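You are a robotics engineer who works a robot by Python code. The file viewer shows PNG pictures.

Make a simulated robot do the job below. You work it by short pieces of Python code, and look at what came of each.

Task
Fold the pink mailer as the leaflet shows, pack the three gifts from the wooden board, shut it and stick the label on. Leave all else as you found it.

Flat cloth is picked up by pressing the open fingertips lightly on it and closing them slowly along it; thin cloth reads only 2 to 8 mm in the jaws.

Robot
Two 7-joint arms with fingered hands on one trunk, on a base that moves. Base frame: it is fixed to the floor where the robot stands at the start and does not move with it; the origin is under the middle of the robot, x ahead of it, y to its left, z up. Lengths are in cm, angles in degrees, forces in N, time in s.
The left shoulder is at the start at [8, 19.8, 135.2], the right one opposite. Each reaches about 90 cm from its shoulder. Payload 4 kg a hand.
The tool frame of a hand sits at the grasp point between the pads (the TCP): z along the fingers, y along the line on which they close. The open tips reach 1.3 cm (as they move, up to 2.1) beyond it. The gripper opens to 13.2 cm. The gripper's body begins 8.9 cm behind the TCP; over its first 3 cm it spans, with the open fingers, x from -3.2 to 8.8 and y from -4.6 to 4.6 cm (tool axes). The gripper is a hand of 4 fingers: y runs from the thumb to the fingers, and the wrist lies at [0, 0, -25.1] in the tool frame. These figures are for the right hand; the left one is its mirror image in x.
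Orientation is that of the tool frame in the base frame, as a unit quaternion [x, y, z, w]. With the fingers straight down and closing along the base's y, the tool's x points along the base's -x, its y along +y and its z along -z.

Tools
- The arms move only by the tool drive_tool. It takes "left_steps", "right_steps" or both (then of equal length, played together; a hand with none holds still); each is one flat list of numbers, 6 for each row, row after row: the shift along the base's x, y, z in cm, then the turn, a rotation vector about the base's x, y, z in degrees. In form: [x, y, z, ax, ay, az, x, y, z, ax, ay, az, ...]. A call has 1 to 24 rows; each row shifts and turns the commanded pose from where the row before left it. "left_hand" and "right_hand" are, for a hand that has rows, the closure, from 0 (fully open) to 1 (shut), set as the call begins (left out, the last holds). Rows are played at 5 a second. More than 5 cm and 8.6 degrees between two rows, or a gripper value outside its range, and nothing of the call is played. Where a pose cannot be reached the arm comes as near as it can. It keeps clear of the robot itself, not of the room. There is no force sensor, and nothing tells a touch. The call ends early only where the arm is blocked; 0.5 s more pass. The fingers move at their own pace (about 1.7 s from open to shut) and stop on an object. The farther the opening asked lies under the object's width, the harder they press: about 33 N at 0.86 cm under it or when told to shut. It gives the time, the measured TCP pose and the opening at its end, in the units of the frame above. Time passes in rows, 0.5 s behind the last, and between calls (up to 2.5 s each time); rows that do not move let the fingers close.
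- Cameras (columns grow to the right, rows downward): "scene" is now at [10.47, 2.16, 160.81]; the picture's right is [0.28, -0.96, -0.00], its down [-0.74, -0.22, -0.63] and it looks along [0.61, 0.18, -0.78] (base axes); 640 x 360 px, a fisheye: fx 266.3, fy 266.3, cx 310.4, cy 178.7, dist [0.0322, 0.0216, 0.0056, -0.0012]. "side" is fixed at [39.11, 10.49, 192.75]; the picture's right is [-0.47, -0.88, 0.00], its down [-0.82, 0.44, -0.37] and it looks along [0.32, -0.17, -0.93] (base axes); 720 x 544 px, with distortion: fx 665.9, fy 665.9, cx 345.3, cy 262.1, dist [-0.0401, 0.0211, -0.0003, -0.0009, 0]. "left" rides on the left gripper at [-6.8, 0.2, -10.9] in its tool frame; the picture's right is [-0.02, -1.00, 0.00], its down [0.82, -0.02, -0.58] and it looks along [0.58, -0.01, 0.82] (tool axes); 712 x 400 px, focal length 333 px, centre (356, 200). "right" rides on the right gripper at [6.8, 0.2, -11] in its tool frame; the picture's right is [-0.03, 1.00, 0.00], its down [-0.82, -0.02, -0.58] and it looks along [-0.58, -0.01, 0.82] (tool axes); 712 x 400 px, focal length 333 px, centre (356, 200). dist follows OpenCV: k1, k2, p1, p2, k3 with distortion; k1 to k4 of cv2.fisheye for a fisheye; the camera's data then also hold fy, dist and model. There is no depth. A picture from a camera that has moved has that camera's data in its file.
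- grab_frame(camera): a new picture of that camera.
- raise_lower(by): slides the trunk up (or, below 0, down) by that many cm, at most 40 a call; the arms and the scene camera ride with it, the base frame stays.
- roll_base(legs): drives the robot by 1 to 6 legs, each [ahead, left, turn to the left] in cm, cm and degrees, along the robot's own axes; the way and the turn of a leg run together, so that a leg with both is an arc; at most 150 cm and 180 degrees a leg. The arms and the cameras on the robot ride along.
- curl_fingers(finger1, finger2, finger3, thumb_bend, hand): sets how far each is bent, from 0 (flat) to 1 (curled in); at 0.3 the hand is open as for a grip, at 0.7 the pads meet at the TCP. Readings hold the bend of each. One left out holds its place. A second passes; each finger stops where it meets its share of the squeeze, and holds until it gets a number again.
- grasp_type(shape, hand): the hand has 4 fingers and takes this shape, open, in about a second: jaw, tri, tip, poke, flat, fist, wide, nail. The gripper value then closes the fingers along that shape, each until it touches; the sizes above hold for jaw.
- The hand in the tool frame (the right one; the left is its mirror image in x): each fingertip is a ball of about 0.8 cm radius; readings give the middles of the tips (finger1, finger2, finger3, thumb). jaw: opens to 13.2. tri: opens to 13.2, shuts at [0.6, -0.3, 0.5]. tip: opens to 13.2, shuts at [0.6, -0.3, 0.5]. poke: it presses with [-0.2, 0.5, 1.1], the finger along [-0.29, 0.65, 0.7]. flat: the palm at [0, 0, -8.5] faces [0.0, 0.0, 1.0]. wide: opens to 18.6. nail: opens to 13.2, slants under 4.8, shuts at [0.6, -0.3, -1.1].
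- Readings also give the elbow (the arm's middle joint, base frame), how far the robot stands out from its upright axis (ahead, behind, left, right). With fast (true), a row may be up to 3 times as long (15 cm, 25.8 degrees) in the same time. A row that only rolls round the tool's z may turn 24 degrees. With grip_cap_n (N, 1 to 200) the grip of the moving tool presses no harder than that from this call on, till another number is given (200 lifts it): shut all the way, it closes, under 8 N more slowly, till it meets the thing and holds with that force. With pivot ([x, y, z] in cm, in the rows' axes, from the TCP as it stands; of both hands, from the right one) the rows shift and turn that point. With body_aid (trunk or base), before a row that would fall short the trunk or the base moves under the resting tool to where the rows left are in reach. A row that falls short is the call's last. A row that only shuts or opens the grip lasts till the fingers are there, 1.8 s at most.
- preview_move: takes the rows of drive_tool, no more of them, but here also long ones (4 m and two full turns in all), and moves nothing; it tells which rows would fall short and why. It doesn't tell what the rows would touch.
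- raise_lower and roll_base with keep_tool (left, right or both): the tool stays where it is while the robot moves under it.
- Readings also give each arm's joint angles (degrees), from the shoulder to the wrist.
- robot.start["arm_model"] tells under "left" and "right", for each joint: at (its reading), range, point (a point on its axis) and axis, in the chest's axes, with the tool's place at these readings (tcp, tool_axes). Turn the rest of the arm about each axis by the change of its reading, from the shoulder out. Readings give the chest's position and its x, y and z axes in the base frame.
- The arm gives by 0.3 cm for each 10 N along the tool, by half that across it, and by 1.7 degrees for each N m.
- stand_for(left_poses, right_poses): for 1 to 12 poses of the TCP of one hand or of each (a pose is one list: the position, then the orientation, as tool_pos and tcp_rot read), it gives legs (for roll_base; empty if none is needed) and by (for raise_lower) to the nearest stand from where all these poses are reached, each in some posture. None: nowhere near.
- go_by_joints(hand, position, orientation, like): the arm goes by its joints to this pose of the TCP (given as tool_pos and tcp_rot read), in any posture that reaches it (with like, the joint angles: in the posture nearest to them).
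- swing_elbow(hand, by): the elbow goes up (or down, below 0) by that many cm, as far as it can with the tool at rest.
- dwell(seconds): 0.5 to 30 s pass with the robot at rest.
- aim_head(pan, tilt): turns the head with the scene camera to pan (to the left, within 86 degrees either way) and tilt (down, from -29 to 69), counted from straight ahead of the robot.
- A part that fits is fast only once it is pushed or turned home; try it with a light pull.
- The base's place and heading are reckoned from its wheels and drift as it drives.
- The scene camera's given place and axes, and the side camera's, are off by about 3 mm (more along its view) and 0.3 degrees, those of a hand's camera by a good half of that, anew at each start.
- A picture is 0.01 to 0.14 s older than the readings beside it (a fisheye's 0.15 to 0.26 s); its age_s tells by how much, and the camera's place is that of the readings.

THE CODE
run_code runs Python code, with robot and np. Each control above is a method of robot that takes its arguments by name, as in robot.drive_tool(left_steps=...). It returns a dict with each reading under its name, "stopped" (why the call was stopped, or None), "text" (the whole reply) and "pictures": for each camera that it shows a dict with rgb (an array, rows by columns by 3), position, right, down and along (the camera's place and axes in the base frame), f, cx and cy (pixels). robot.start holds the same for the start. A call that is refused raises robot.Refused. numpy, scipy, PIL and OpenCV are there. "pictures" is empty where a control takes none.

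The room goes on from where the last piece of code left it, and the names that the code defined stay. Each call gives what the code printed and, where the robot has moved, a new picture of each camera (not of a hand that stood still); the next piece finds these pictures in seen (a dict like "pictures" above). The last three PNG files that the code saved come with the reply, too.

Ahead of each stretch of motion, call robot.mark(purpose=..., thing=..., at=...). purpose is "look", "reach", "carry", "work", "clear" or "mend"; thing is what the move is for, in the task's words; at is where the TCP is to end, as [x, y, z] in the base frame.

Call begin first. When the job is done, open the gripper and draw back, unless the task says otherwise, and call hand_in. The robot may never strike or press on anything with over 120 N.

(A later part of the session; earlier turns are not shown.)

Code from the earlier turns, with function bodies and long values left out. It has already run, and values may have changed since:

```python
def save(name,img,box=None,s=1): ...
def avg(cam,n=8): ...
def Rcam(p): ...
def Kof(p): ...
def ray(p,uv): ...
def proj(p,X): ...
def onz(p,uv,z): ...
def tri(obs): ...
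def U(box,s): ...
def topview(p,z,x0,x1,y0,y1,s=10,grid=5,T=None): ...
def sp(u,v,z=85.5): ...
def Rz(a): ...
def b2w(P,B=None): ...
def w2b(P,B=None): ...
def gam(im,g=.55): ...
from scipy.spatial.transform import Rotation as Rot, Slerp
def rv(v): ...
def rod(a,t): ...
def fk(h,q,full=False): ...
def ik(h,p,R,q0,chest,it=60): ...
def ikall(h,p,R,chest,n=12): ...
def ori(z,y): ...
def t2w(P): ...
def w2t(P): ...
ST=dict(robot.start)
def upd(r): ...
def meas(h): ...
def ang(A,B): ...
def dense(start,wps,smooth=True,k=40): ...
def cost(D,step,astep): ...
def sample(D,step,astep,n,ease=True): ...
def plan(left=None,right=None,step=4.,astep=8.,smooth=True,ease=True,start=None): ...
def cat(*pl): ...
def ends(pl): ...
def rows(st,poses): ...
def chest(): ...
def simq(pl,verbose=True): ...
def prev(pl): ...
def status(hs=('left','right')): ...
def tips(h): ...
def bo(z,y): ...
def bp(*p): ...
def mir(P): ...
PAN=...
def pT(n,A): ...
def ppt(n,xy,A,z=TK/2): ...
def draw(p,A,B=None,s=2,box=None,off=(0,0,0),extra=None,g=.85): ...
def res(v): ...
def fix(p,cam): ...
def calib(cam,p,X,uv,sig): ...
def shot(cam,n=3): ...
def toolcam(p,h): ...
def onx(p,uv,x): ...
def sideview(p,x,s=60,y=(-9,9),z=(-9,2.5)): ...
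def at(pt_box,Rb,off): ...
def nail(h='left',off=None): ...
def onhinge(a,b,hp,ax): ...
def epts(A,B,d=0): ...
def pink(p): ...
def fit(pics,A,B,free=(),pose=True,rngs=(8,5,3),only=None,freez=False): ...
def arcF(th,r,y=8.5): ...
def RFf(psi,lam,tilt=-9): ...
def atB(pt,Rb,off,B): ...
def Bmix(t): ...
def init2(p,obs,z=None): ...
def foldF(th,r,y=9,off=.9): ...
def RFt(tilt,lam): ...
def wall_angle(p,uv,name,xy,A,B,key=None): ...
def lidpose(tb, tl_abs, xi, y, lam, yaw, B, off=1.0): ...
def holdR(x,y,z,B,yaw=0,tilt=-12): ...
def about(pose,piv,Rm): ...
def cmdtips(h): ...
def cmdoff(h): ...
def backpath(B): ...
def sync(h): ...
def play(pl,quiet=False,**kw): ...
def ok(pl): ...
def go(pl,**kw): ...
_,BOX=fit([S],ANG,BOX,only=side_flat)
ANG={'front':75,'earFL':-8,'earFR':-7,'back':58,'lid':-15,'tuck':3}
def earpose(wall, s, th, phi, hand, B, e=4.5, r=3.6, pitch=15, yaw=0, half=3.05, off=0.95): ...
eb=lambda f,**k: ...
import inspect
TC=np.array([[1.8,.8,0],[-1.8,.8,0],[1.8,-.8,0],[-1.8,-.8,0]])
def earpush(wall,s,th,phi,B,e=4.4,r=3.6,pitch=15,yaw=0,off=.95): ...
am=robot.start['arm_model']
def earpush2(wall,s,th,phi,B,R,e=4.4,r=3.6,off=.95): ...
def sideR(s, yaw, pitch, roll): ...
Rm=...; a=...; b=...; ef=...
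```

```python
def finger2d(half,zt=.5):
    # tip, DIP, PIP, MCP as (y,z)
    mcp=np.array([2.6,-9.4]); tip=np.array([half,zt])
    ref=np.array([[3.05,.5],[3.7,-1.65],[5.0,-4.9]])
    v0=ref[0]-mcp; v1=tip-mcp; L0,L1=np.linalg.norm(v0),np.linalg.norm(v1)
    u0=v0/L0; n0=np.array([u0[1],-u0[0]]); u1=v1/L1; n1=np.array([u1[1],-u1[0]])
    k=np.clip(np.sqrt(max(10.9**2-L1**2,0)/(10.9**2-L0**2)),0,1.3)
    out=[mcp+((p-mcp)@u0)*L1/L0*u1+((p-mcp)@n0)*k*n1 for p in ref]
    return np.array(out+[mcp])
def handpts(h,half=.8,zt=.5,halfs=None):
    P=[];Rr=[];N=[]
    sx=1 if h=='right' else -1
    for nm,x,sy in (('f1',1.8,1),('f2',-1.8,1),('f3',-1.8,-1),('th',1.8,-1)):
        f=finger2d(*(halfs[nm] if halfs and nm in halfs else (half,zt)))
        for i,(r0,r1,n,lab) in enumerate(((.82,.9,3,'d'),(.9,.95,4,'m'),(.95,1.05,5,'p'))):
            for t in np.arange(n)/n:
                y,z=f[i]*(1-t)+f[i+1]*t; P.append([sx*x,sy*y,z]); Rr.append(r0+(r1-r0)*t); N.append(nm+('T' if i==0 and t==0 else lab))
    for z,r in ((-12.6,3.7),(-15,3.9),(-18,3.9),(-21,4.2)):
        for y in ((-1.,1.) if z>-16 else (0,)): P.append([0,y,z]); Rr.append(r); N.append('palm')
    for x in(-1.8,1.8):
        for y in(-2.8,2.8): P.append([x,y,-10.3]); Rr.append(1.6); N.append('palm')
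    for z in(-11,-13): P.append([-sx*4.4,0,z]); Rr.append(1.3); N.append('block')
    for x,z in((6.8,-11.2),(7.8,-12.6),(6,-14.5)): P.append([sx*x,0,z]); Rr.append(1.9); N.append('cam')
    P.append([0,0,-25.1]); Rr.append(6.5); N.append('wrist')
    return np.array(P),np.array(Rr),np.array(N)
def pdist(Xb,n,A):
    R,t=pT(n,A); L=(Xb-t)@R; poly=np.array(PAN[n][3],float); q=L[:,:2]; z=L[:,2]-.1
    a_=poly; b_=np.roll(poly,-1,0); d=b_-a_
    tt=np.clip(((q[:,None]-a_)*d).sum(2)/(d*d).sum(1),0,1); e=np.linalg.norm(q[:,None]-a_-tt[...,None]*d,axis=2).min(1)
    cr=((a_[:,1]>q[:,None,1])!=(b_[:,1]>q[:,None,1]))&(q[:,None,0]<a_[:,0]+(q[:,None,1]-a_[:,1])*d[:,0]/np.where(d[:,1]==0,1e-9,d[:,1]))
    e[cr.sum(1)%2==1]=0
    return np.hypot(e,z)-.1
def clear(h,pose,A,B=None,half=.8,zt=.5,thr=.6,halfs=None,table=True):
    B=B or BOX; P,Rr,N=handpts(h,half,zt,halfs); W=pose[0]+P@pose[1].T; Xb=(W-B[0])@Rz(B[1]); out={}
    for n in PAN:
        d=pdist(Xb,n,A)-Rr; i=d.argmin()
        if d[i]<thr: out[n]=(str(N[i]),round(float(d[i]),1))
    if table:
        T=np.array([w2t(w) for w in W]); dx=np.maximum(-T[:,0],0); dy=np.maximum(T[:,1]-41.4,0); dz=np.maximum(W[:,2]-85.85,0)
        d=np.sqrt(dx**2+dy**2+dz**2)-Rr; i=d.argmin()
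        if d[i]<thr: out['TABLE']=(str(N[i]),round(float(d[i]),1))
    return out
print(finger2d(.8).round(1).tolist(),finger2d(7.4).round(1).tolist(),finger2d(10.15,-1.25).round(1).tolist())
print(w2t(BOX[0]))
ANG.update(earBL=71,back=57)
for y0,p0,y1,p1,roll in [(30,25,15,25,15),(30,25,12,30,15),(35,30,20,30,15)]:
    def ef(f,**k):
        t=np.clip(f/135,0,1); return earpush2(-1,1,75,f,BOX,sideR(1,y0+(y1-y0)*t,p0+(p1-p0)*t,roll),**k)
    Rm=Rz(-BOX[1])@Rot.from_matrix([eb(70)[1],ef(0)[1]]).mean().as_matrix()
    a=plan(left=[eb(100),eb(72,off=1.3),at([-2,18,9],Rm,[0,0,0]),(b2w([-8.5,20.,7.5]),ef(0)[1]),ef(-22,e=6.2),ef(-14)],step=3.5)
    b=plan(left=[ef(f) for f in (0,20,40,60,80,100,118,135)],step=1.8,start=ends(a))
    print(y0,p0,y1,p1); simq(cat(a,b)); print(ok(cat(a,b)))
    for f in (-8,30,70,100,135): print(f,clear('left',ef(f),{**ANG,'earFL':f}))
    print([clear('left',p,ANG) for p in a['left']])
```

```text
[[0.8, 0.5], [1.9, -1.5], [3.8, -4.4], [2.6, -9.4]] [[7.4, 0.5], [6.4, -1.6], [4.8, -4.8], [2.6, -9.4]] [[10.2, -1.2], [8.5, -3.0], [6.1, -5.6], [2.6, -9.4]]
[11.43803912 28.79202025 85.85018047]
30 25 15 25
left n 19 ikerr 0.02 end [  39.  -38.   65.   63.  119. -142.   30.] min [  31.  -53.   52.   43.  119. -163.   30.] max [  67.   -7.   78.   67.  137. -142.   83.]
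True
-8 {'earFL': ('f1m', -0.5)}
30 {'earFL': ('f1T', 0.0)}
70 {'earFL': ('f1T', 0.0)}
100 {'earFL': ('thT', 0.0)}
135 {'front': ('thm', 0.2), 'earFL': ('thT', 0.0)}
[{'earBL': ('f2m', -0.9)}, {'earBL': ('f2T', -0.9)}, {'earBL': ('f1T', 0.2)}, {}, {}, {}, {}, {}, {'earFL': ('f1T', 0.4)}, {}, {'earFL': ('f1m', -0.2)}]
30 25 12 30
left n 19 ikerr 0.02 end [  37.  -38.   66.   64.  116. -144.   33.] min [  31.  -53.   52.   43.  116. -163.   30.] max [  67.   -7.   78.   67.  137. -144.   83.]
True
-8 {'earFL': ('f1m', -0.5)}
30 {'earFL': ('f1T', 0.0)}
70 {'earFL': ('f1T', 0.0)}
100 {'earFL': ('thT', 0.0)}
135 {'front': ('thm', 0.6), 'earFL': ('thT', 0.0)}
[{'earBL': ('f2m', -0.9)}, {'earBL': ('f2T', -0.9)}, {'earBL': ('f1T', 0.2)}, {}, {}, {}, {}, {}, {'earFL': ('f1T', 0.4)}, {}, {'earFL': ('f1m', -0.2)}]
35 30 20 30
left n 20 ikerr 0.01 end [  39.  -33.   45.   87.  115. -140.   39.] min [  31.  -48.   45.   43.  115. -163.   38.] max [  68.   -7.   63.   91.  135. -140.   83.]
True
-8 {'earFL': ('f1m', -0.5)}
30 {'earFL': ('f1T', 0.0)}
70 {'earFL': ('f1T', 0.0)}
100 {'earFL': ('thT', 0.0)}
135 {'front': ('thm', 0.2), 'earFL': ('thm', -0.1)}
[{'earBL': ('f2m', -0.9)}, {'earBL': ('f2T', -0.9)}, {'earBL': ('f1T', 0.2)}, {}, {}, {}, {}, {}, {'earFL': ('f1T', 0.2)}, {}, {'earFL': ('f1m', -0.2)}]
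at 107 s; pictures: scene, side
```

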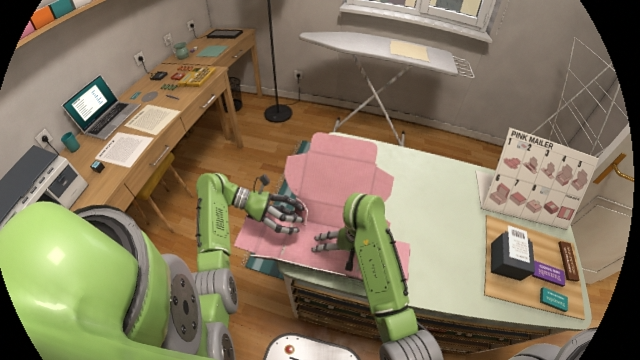

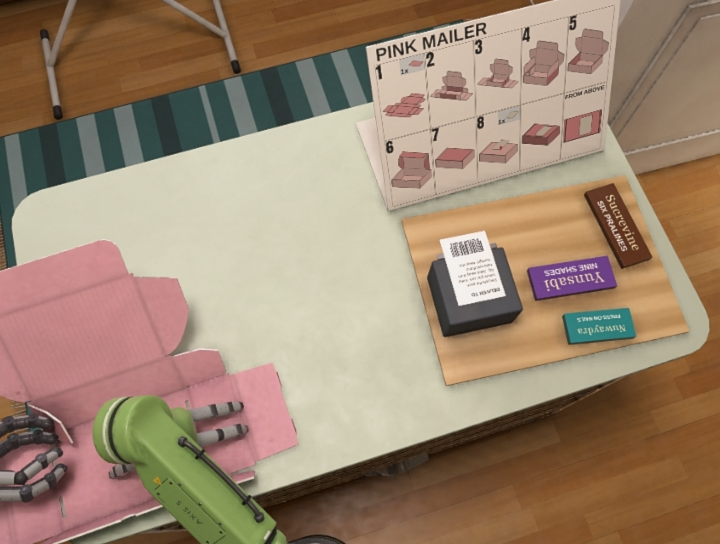

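```python
def ef(f,**k):
    t=np.clip(f/135,0,1); return earpush2(-1,1,75,f,BOX,sideR(1,30-18*t,25+3*t,15),**k)
Rm=Rz(-BOX[1])@Rot.from_matrix([eb(70)[1],ef(0)[1]]).mean().as_matrix()
a=plan(left=[eb(100),eb(72,off=1.3),at([-2,18,9],Rm,[0,0,0]),(b2w([-8.5,20.,7.5]),ef(0)[1]),ef(-24,e=6.2),ef(-18)],step=3.5)
robot.mark(purpose='reach',thing='front-left ear of the pink mailer',at=a['left'][-1][0].tolist())
r=go(a,left_hand=1.0)
ps=shot('side',3); pc=shot('scene',3); pl=shot('left',3)
P,Rr,N=handpts('left'); X=meas('left')[0]+P@meas('left')[1].T
save('a.png',draw(pl,ANG,BOX,2,extra=X[:48])); save('b.png',draw(pc,ANG,BOX,4,(200,110,440,310))); save('c.png',draw(ps,ANG,BOX,2,(0,200,400,544)))
```

```text
left box [-11.5   15.33   2.83] err [ 0.18 -0.08 -0.16] [-0.  -0.3  0. ] w 0.0 q [64, -54, 70, 66, 122, -152, 26] elb [27.0, 50.0, 107.0]
at 110 s; pictures: scene, left, side, a.png, b.png, c.png
```

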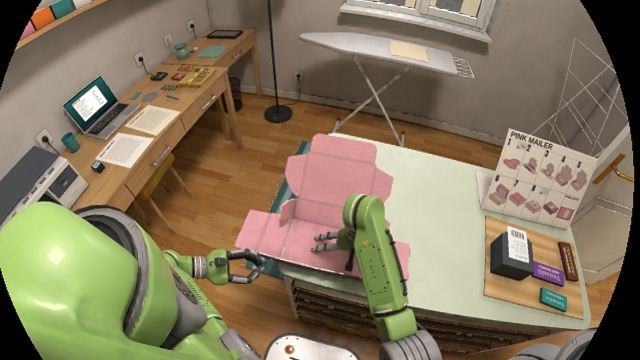

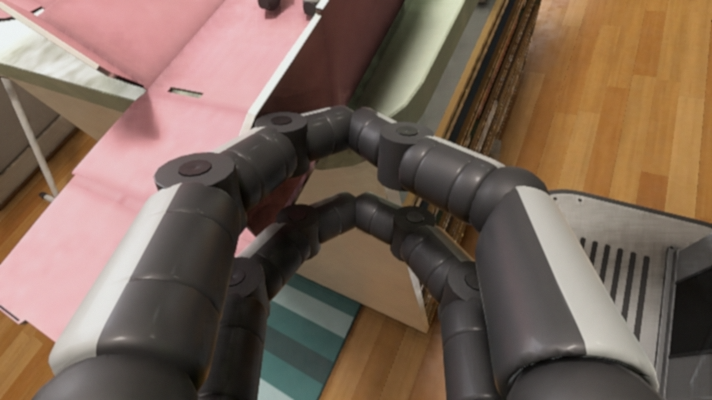

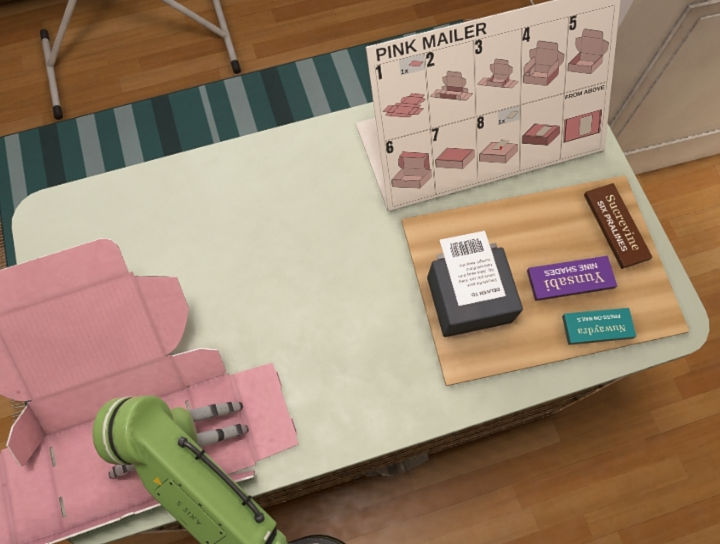

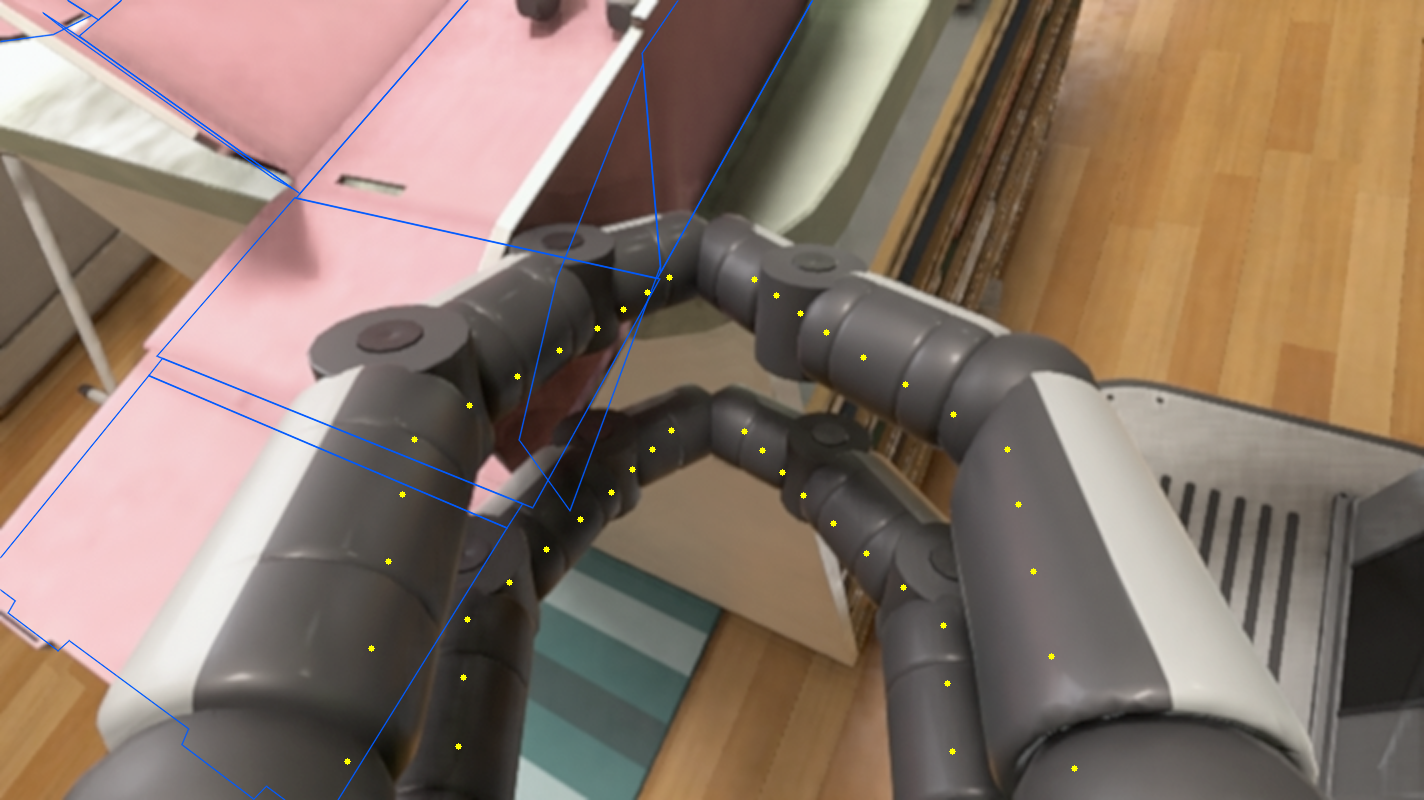

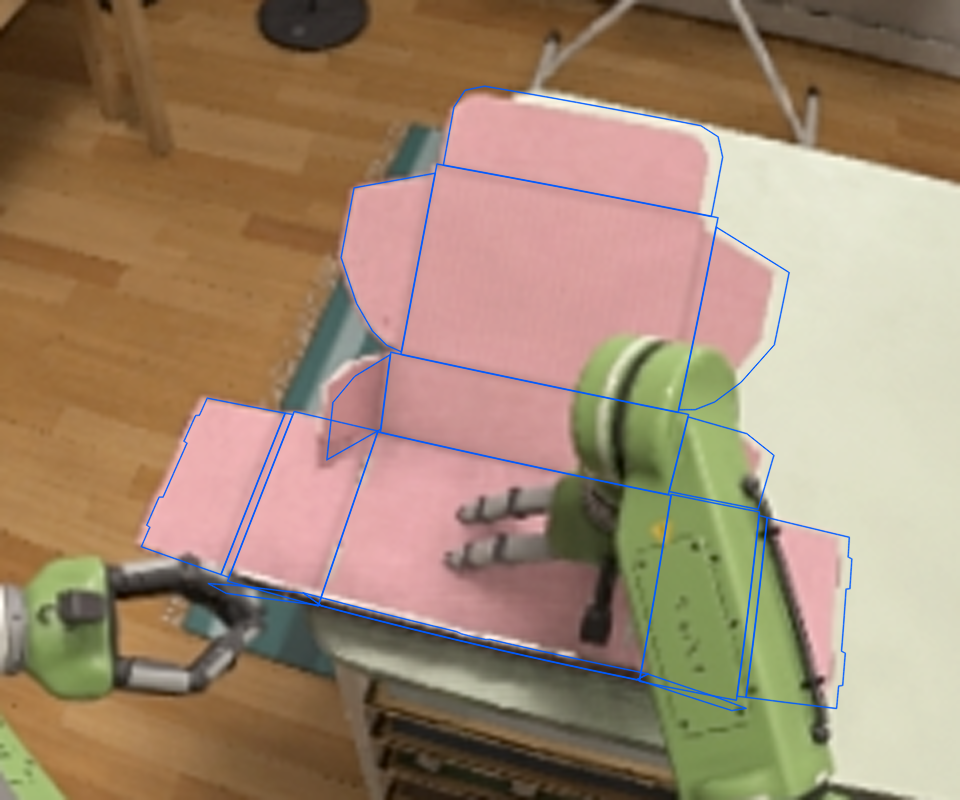

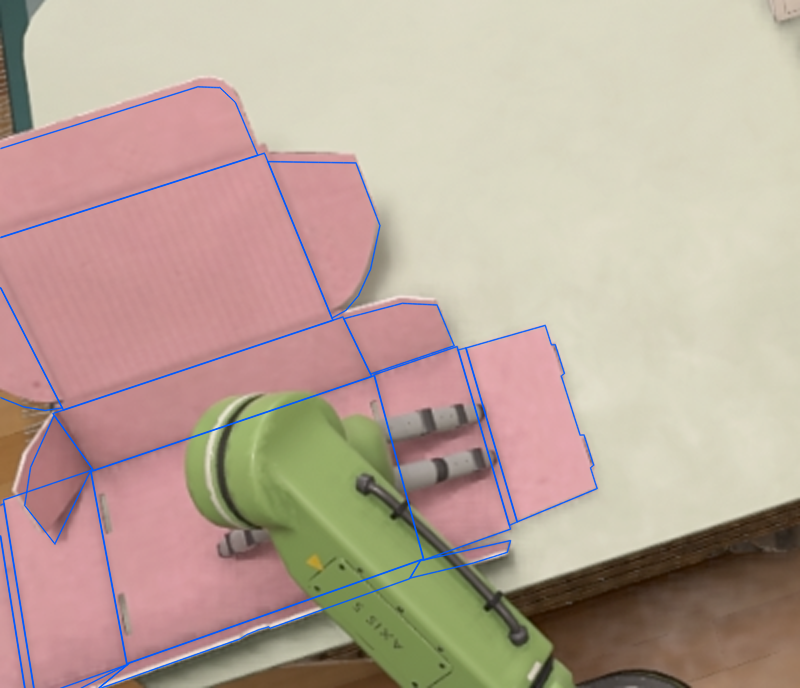

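```python
print(ST['left_fingertips'])
p0,R0=meas('left')
def tool_ray(p,uv,h='left'):
    p0,R0=meas(h); return R0.T@(p['position']-p0),R0.T@ray(p,uv)
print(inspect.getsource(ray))
for nm,uv,xs in (('DIPup R',(407.2,130.8),-1.8),('DIP low R',(414.8,216.3),1.8),('DIP up L',(281.2,119.8),-1.8),('PIP up L',(194.3,167.8),-1.8),('PIP low R',(472,279),1.8),('PIP low L',(233,278),1.8)):
    for dx in(.7,.85,1.):
        o,d=tool_ray(pl,uv); d=d.ravel(); t=(xs-dx-o[0])/d[0]; print(nm,dx,(o+t*d).round(2))
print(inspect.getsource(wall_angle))
A2,_=fit([ps,pl],{**ANG,'earBL':60,'front':80},BOX,free=['back','lid','earBL','front'],pose=False)
```

```text
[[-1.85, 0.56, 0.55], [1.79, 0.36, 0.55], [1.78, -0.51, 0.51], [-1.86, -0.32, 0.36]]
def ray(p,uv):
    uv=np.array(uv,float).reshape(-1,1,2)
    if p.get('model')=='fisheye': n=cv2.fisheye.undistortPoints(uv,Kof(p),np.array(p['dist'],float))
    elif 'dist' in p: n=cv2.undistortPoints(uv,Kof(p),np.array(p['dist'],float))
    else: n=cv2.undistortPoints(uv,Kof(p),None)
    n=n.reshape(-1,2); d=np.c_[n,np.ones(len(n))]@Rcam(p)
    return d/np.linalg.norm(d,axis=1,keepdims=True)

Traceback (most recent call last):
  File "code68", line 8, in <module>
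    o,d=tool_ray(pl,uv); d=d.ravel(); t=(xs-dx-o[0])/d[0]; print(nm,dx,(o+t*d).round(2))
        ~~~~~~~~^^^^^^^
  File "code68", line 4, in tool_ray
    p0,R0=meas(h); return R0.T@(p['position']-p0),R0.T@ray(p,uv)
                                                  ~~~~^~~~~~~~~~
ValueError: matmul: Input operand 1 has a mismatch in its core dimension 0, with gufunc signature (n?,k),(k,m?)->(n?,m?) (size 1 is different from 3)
at 110 s; pictures: none, as the robot has not moved
```

```python
def tool_ray(p,uv,h='left'):
    p0,R0=meas(h); return R0.T@(p['position']-p0),R0.T@ray(p,uv).ravel()
for nm,uv,xs in (('DIPup R',(407.2,130.8),-1.8),('DIP low R',(414.8,216.3),1.8),('DIP up L',(281.2,119.8),-1.8),('PIP up L',(194.3,167.8),-1.8),('PIP low R',(472,279),1.8),('PIP low L',(233,278),1.8)):
    o,d=tool_ray(pl,uv)
    print(nm,[(o+(xs-dx-o[0])/d[0]*d).round(2).tolist() for dx in(.7,.85,1.)])
A2,_=fit([ps,pl],{**ANG,'earBL':60,'front':80},BOX,free=['back','lid','earBL','front'],pose=False)
save('c.png',draw(ps,A2,BOX,3,(0,330,300,544)))
```

```text
DIPup R [[-2.5, -1.75, -0.26], [-2.65, -1.69, -0.61], [-2.8, -1.63, -0.96]]
DIP low R [[1.1, -2.45, -0.41], [0.95, -2.4, -0.61], [0.8, -2.36, -0.8]]
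DIP up L [[-2.5, 2.7, 0.47], [-2.65, 2.62, 0.09], [-2.8, 2.54, -0.28]]
PIP up L [[-2.5, 4.42, -3.09], [-2.65, 4.28, -3.35], [-2.8, 4.14, -3.6]]
PIP low R [[1.1, -3.83, -3.67], [0.95, -3.76, -3.81], [0.8, -3.68, -3.94]]
PIP low L [[1.1, 3.84, -3.78], [0.95, 3.77, -3.91], [0.8, 3.7, -4.05]]
fit n [127, 24] med 0.28 dpose [-0.  0.  0.] 0.0 {'back': np.float64(50.5), 'lid': np.float64(-10.9), 'earBL': np.float64(70.3), 'front': np.float64(77.7)}
at 110 s; pictures: c.png
```

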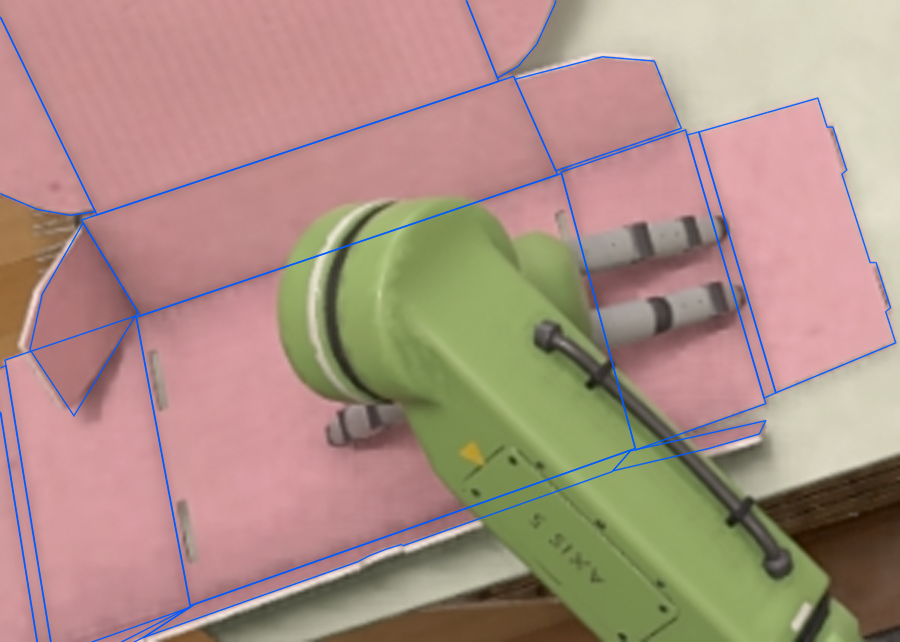

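```python
for nm,uv,xs in (('DIPup R',(483,132),-1.8),('DIP up L',(207,122),-1.8),('PIP up L',(113,177),-1.8),('DIP low R',(474,222),1.8),('DIP low L',(231,217),1.8)):
    o,d=tool_ray(pl,uv)
    print(nm,[(o+(xs-dx-o[0])/d[0]*d).round(2).tolist() for dx in(.85,)])
print(ST['right_fingertips'],ST['left_bend'],ST['right_bend'])
pr=shot('right',2); save('a.png',gam(pr['rgb'],.6),None,2)
```

```text
DIPup R [[-2.65, -4.25, -0.57]]
DIP up L [[-2.65, 5.06, -0.25]]
PIP up L [[-2.65, 6.08, -3.88]]
DIP low R [[0.95, -4.68, -0.9]]
DIP low L [[0.95, 4.75, -0.86]]
[[1.84, 10.16, -1.29], [-1.82, 10.32, -1.28], [-1.77, -10.16, -1.22], [1.76, -10.05, -1.42]] [0.71, 0.72, 0.71, 0.71] [0.02, 0.01, 0.02, 0.0]
at 110 s; pictures: a.png
```

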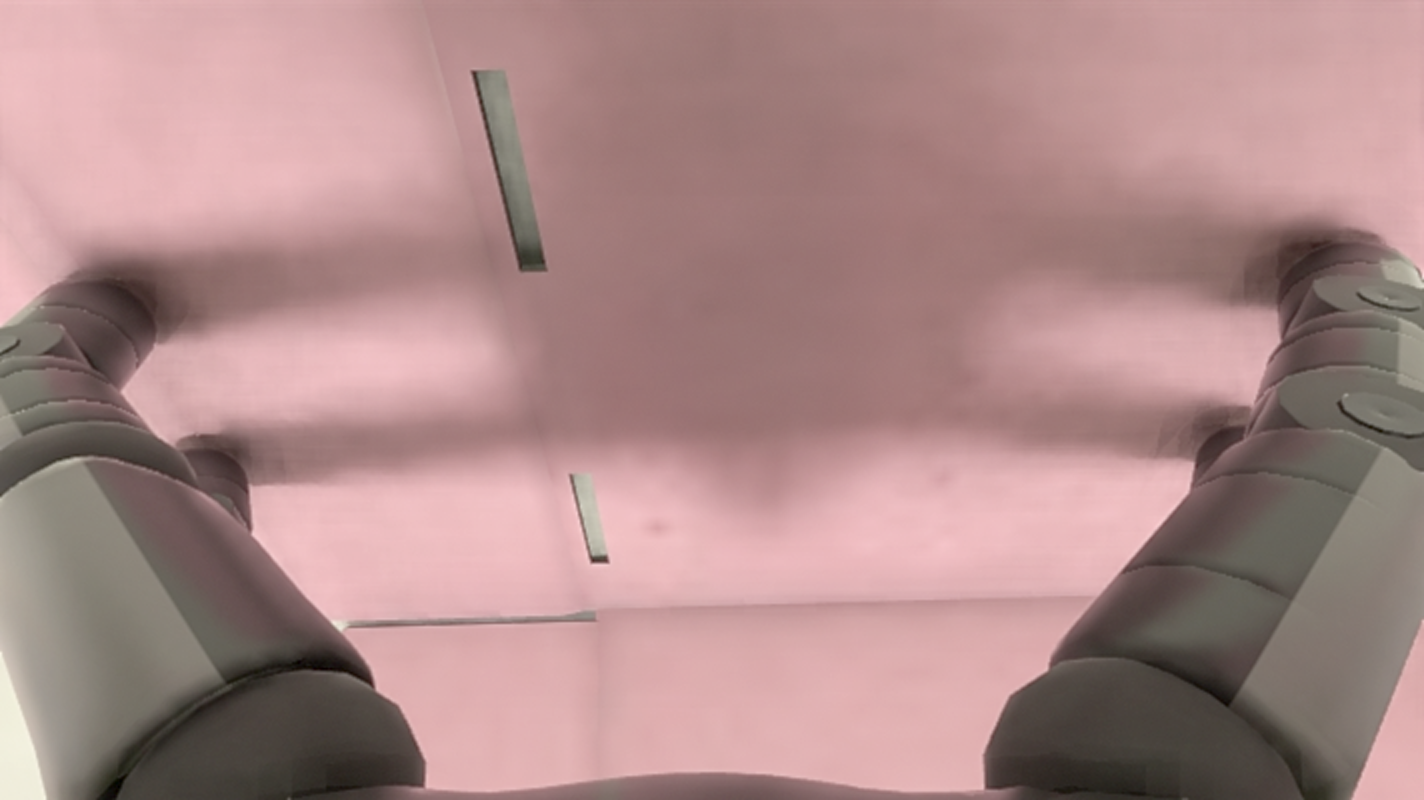

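```python
FH=np.array([.45,3.05,7.4,10.15]); FD=np.array([[2.15,-1.0],[4.5,-1.2],[7.3,-1.75],[9.1,-3.2]]); FP=np.array([[3.85,-4.1],[5.6,-4.5],[6.6,-5.1],[7.1,-5.7]])
def finger2d(half,zt=.5):
    g=lambda T:[np.interp(half,FH,T[:,j]) for j in(0,1)]
    return np.array([[half,zt],g(FD),g(FP),[3.6,-9.5]])
def touch(h,pose,name,A,B=None,half=.5,zt=.5,side=-1,gap=0.):
    # shift the pose along the panel's normal till the hand just touches it; side -1: from the outer (under) face
    B=B or BOX; R,t=pT(name,A); nw=Rz(B[1])@R[:,2]*side; P,Rr,N=handpts(h,half,zt)
    for s in np.arange(4,-4,-.03):
        Xb=(pose[0]+s*nw+P@pose[1].T-B[0])@Rz(B[1])
        if (pdist(Xb,name,A)-Rr).min()<=gap: return (pose[0]+s*nw,pose[1])
    raise ValueError
ANG.update(back=51,lid=-11,earBL=70,front=75)
def ef(f,**k):
    t=np.clip(f/135,0,1); return touch('left',earpush2(-1,1,74,f,BOX,sideR(1,30-20*t,25+3*t,15),e=4.4+.5*t,**k),'earFL',{**ANG,'front':74,'earFL':f})
print(clear('left',meas('left'),ANG,half=.5))
b=plan(left=[ef(f) for f in (15,35,55,75,100,118,136)],step=1.8)
print(np.array([w2b(p) for p,R in b['left']]).round(1).tolist()); simq(b); print(ok(b))
for f in (15,35,75,100,136): print(f,clear('left',ef(f),{**ANG,'front':74,'earFL':f},half=.5))
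```

```text
{'earFL': ('f1m', -0.7)}
[[-11.2, 16.1, 3.1], [-9.7, 16.8, 3.5], [-8.1, 16.7, 3.9], [-6.6, 16.3, 4.4], [-5.2, 15.4, 4.8], [-4.2, 14.0, 5.1], [-3.7, 12.4, 5.2], [-3.6, 10.7, 5.2], [-3.7, 9.9, 5.2]]
left n 9 ikerr 0.01 end [  36.  -36.   69.   58.  117. -145.   31.] min [  36.  -52.   69.   57.  117. -153.   28.] max [  63.  -36.   71.   63.  123. -145.   31.]
True
15 {'earFL': ('f1m', -0.0)}
35 {'earFL': ('f1d', -0.0)}
75 {'earFL': ('f1T', -0.0)}
100 {'earFL': ('thT', -0.0)}
136 {'earFL': ('thm', -0.0)}
at 110 s; pictures: scene, side
```

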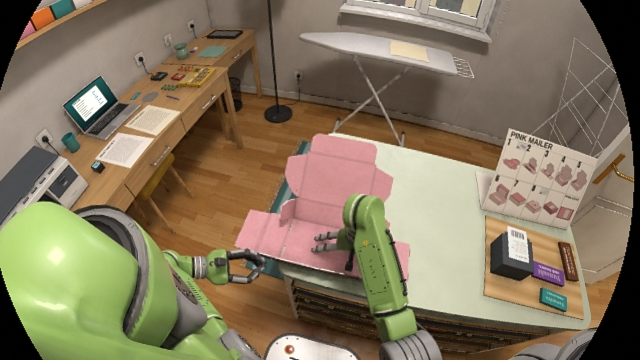

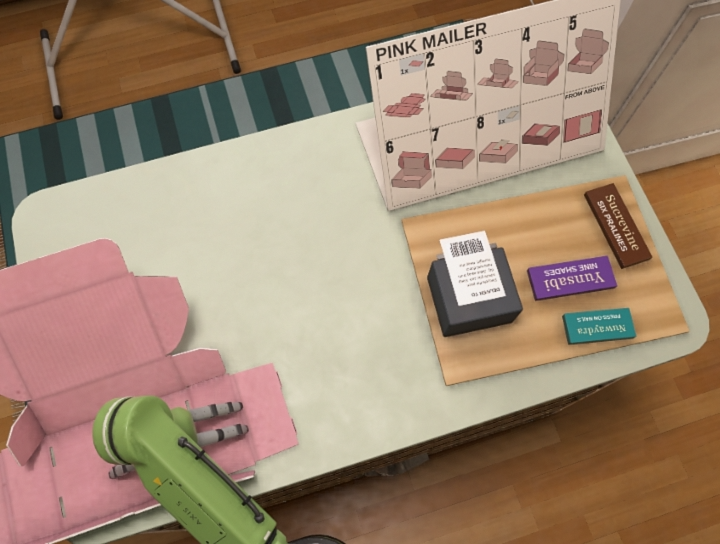

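```python
robot.mark(purpose='work',thing='front-left ear of the pink mailer',at=b['left'][-1][0].tolist())
r=go(b)
ps=shot('side',3); pl=shot('left',3)
A2={**ANG,'earFL':136,'front':74}
save('a.png',draw(pl,A2,BOX,2)); save('c.png',draw(ps,A2,BOX,3,(0,330,300,544)))
```

```text
left box [-3.61  9.81  5.07] err [ 0.13 -0.08 -0.11] [-0.4 -0.  -0.4] w 0.0 q [36, -36, 68, 59, 118, -146, 32] elb [32.0, 55.0, 106.0]
at 113 s; pictures: scene, left, side, a.png, c.png
```

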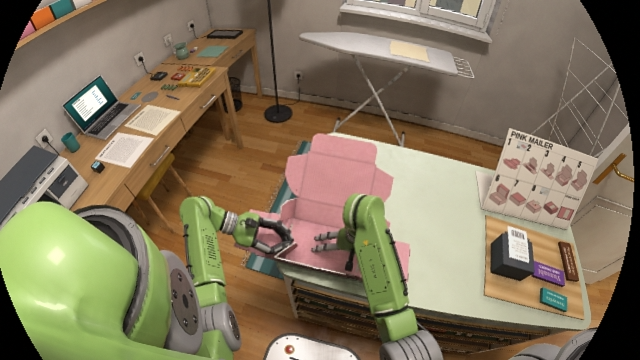

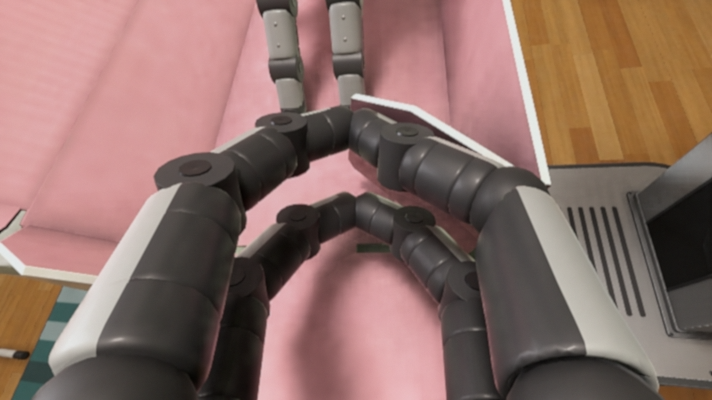

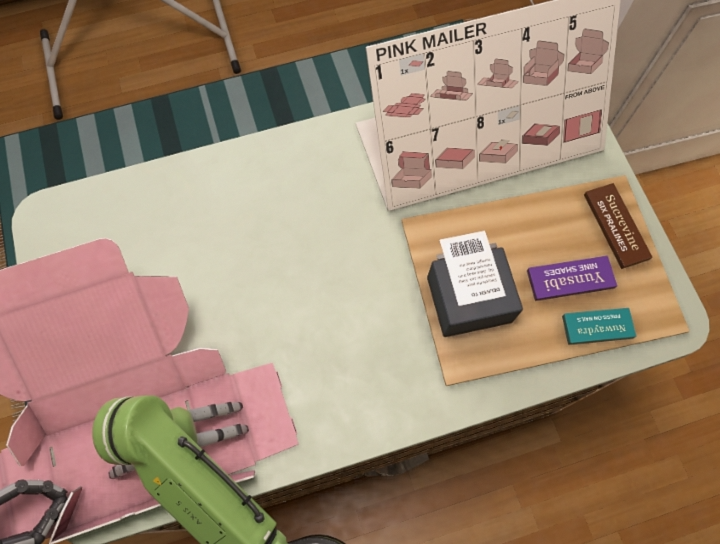

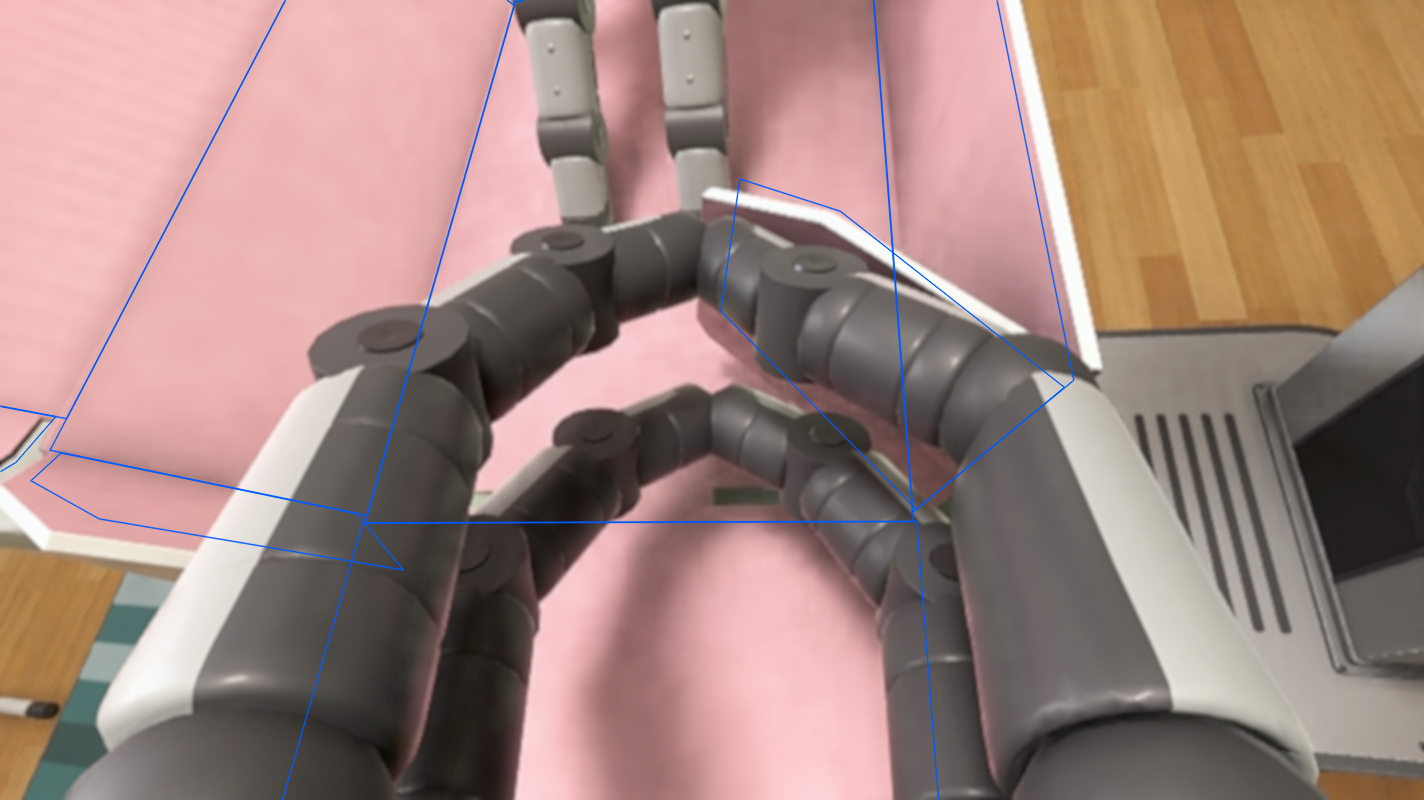

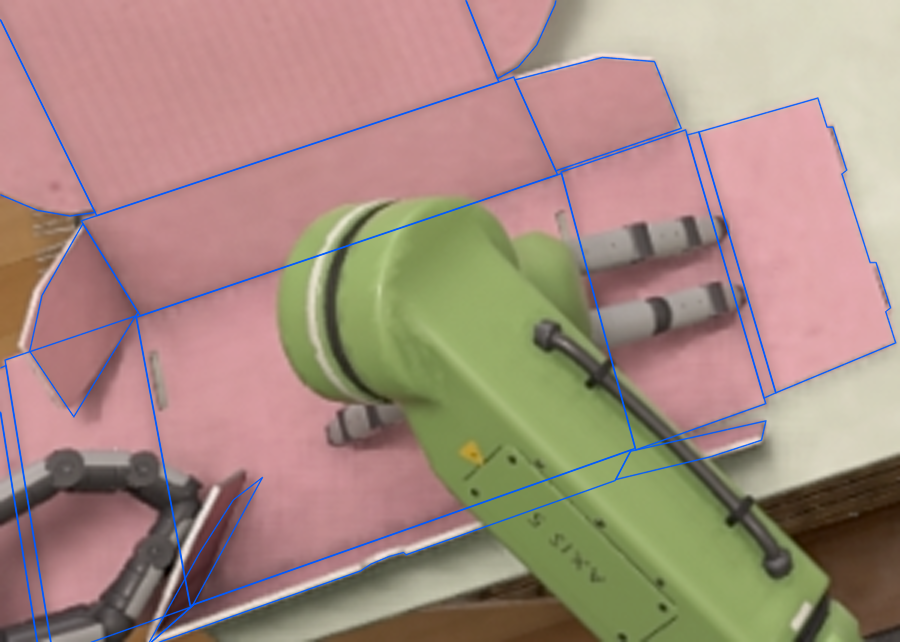

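```python
def touch(h,pose,names,A,B=None,half=.5,zt=.5,side=-1,gap=0.,rng=4):
    if isinstance(names,str): names=[names]
    B=B or BOX; R,t=pT(names[0],A); nw=Rz(B[1])@R[:,2]*side; P,Rr,N=handpts(h,half,zt)
    for s in np.arange(rng,-4,-.04):
        Xb=(pose[0]+s*nw+P@pose[1].T-B[0])@Rz(B[1])
        if min((pdist(Xb,n,A)-Rr).min() for n in names)<=gap: return (pose[0]+s*nw,pose[1])
    raise ValueError
ANG.update(earFL=67,front=73)
def sp(th,R,x=-3.5,e=5.5,gap=0.):
    A={**ANG,'sideL':th}; M=ppt('sideL',[x,11.62+e],A,0)[0]
    return touch('left',atB(M,R,[0,0,.5],BOX),['sideL','spineL','innerL'],A,gap=gap,rng=12)
for yaw,pit in [(35,10),(45,10),(45,20),(55,15),(55,25),(35,0),(45,0)]:
    R0_=sideR(1,yaw,pit,0); R1_=sideR(1,20,25,5)
    S=Slerp([0,1],Rot.from_matrix([R0_,R1_]))
    pp=lambda th,**k: sp(th,S(np.clip((th-20)/70,0,1)).as_matrix(),**k)
    u=pp(0,gap=.8); ub=w2b(u[0])
    a=plan(left=[ef(100),(ef(67)[0]+Rz(BOX[1])@[0,1,0],ef(67)[1]),(b2w([-11.5,17.5,3.5]),u[1]),(b2w([-11.5,17.3,ub[2]+.5]),u[1]),u],step=3.5)
    b=plan(left=[pp(t) for t in (0,15,30,45,60,75,90)],step=1.8,start=ends(a))
    print(yaw,pit,ub.round(1),clear('left',u,ANG,half=.5,thr=.9)); simq(cat(a,b)); print(ok(cat(a,b)))
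    print([clear('left',p,ANG,half=.5) for p in a['left']][2:])
```

```text
35 10 [-3.8 17.5 -9.8] {'innerL': ('cam', 0.8)}
left n 24 ikerr 0.02 end [  45.  -36.   64.   63.  121. -145.   43.] min [  39.  -49.   27.   37.  114. -163.    6.] max [  72.   -9.   78.   63.  138. -126.   43.]
True
[{}, {}, {}, {}, {}, {}, {}, {}, {}, {}, {}]
45 10 [-3.8 17.5 -5. ] {'innerL': ('f1p', 0.8)}
left n 22 ikerr 0.02 end [  45.  -38.   68.   60.  120. -144.   41.] min [  39.  -53.   44.   49.  116. -154.   12.] max [  77.  -29.   71.   60.  133. -120.   41.]
True
[{}, {}, {}, {}, {}, {}, {}, {}, {}, {}, {}]
45 20 [ -3.8  17.5 -11.2] {'innerL': ('cam', 0.8)}
left n 26 ikerr 0.01 end [  45.  -37.   67.   61.  120. -144.   42.] min [  39.  -59.   36.   50.  102. -149.    4.] max [  75.  -25.   71.   68.  123. -108.   42.]
True
[{}, {}, {}, {}, {}, {}, {}, {}, {}, {}, {}, {}]
55 15 [-3.9 17.4 -5.4] {'innerL': ('f1p', 0.8)}
left n 23 ikerr 0.00 end [  45.  -38.   68.   59.  120. -143.   41.] min [  39.  -61.   46.   57.  108. -149.    9.] max [  82.  -36.   69.   70.  123. -105.   41.]
True
[{}, {}, {}, {}, {}, {}, {}, {}, {}, {}, {}, {}]
55 25 [ -3.9  17.4 -11.5] {'innerL': ('cam', 0.8)}
left n 27 ikerr 0.01 end [  45.  -35.   62.   65.  122. -146.   45.] min [  39.  -62.   34.   57.   96. -149.    6.] max [ 77. -33.  69.  87. 122. -95.  45.]
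True
[{}, {}, {}, {}, {}, {}, {}, {}, {}, {}, {}, {}, {}]
35 0 [-3.8 17.5 -3.6] {'sideL': ('thm', 0.9), 'innerL': ('f1p', 0.8)}
left n 20 ikerr 0.02 end [  45.  -44.   83.   45.  114. -138.   32.] min [  39.  -44.   48.    9.  114. -163.   12.] max [  72.  -16.   88.   59.  140. -136.   39.]
PREVIEW: left hand would fall short: row 19 (row 19: the arm would meet the robot's body; short by 0.3 cm and 1.0 degrees; another posture of the arm reaches the last pose; with body_aid the robot looks for a place from which the rows are in reach)
left fingertips at the last pose, as now bent (base frame): [[61.4, 49.1, 93.1], [61.1, 50.6, 89.8], [60.4, 50.5, 89.8], [60.5, 49.1, 93.1]]
False
[{}, {}, {}, {}, {}, {}, {}, {}, {}, {}]
45 0 [-3.9 17.5 -3.6] {'sideL': ('thm', 0.9), 'innerL': ('f1p', 0.8)}
left n 21 ikerr 0.01 end [  45.  -38.   68.   60.  120. -144.   41.] min [  39.  -49.   41.   37.  118. -161.   12.] max [  78.  -24.   72.   60.  145. -127.   41.]
True
[{}, {}, {}, {}, {}, {}, {}, {}, {}, {}, {}]
at 113 s; pictures: scene, side
```

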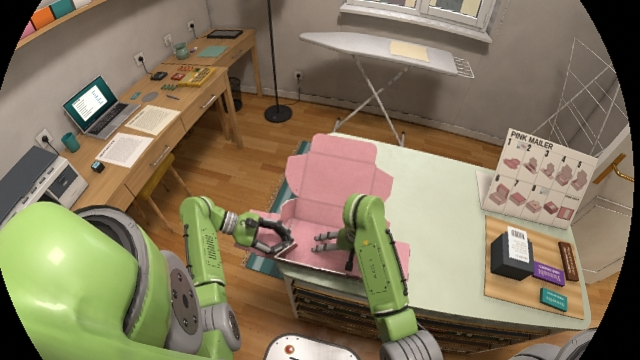

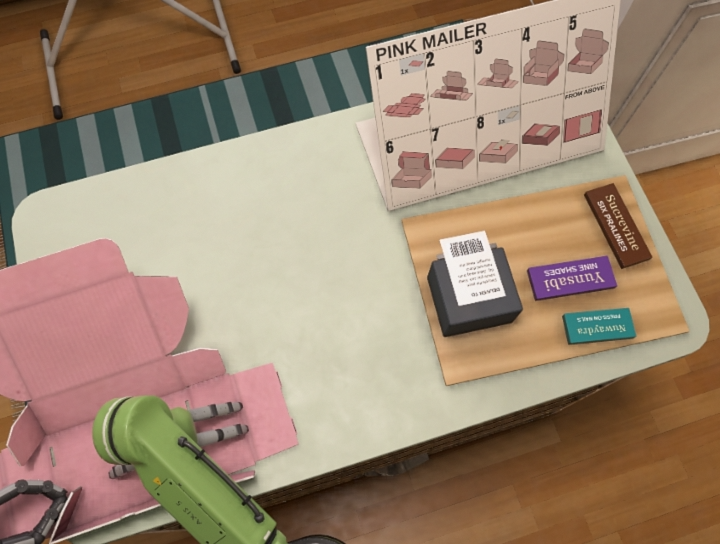

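```python
R0_=sideR(1,47,6,0); R1_=sideR(1,20,25,5)
S=Slerp([0,1],Rot.from_matrix([R0_,R1_]))
pp=lambda th,**k: sp(th,S(np.clip((th-20)/70,0,1)).as_matrix(),x=-4,**k)
u=pp(0,gap=1.2); ub=w2b(u[0])
a=plan(left=[ef(100),(ef(67)[0]+Rz(BOX[1])@[0,1,0],ef(67)[1]),(b2w([-11.3,17.5,3.]),u[1]),(b2w([-11.3,17.4,ub[2]+.8]),u[1]),u],step=3.8)
print([clear('left',p,ANG,half=.5,thr=1) for p in a['left']])
robot.mark(purpose='reach',thing='left side wall of the pink mailer',at=a['left'][-1][0].tolist())
r=go(a)
ps=shot('side',3); pl=shot('left',3); pc=shot('scene',2)
A2,_=fit([ps],ANG,BOX,free=['back','lid','earBL','front','earFL'],pose=False)
save('a.png',draw(pl,A2,BOX,2)); save('c.png',draw(ps,A2,BOX,3,(0,330,300,544)));save('b.png',draw(pc,A2,BOX,4,(200,110,440,310)))
```

```text
[{'earFL': ('f3d', -0.9)}, {'earFL': ('f1T', -0.6)}, {}, {}, {}, {}, {}, {}, {}, {}, {}, {}]
left box [-4.23 17.44 -4.82] err [ 0.14 -0.02 -0.07] [-0.1 -0.4 -0.3] w 0.0 q [62, -29, 45, 43, 120, -122, 10] elb [30.0, 54.0, 102.0]
fit n [126] med 0.16 dpose [0. 0. 0.] 0.0 {'back': np.float64(51.2), 'lid': np.float64(-12.1), 'earBL': np.float64(67.6), 'front': np.float64(74.4), 'earFL': np.float64(67.0)}
at 116 s; pictures: scene, left, side, a.png, c.png, b.png
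```

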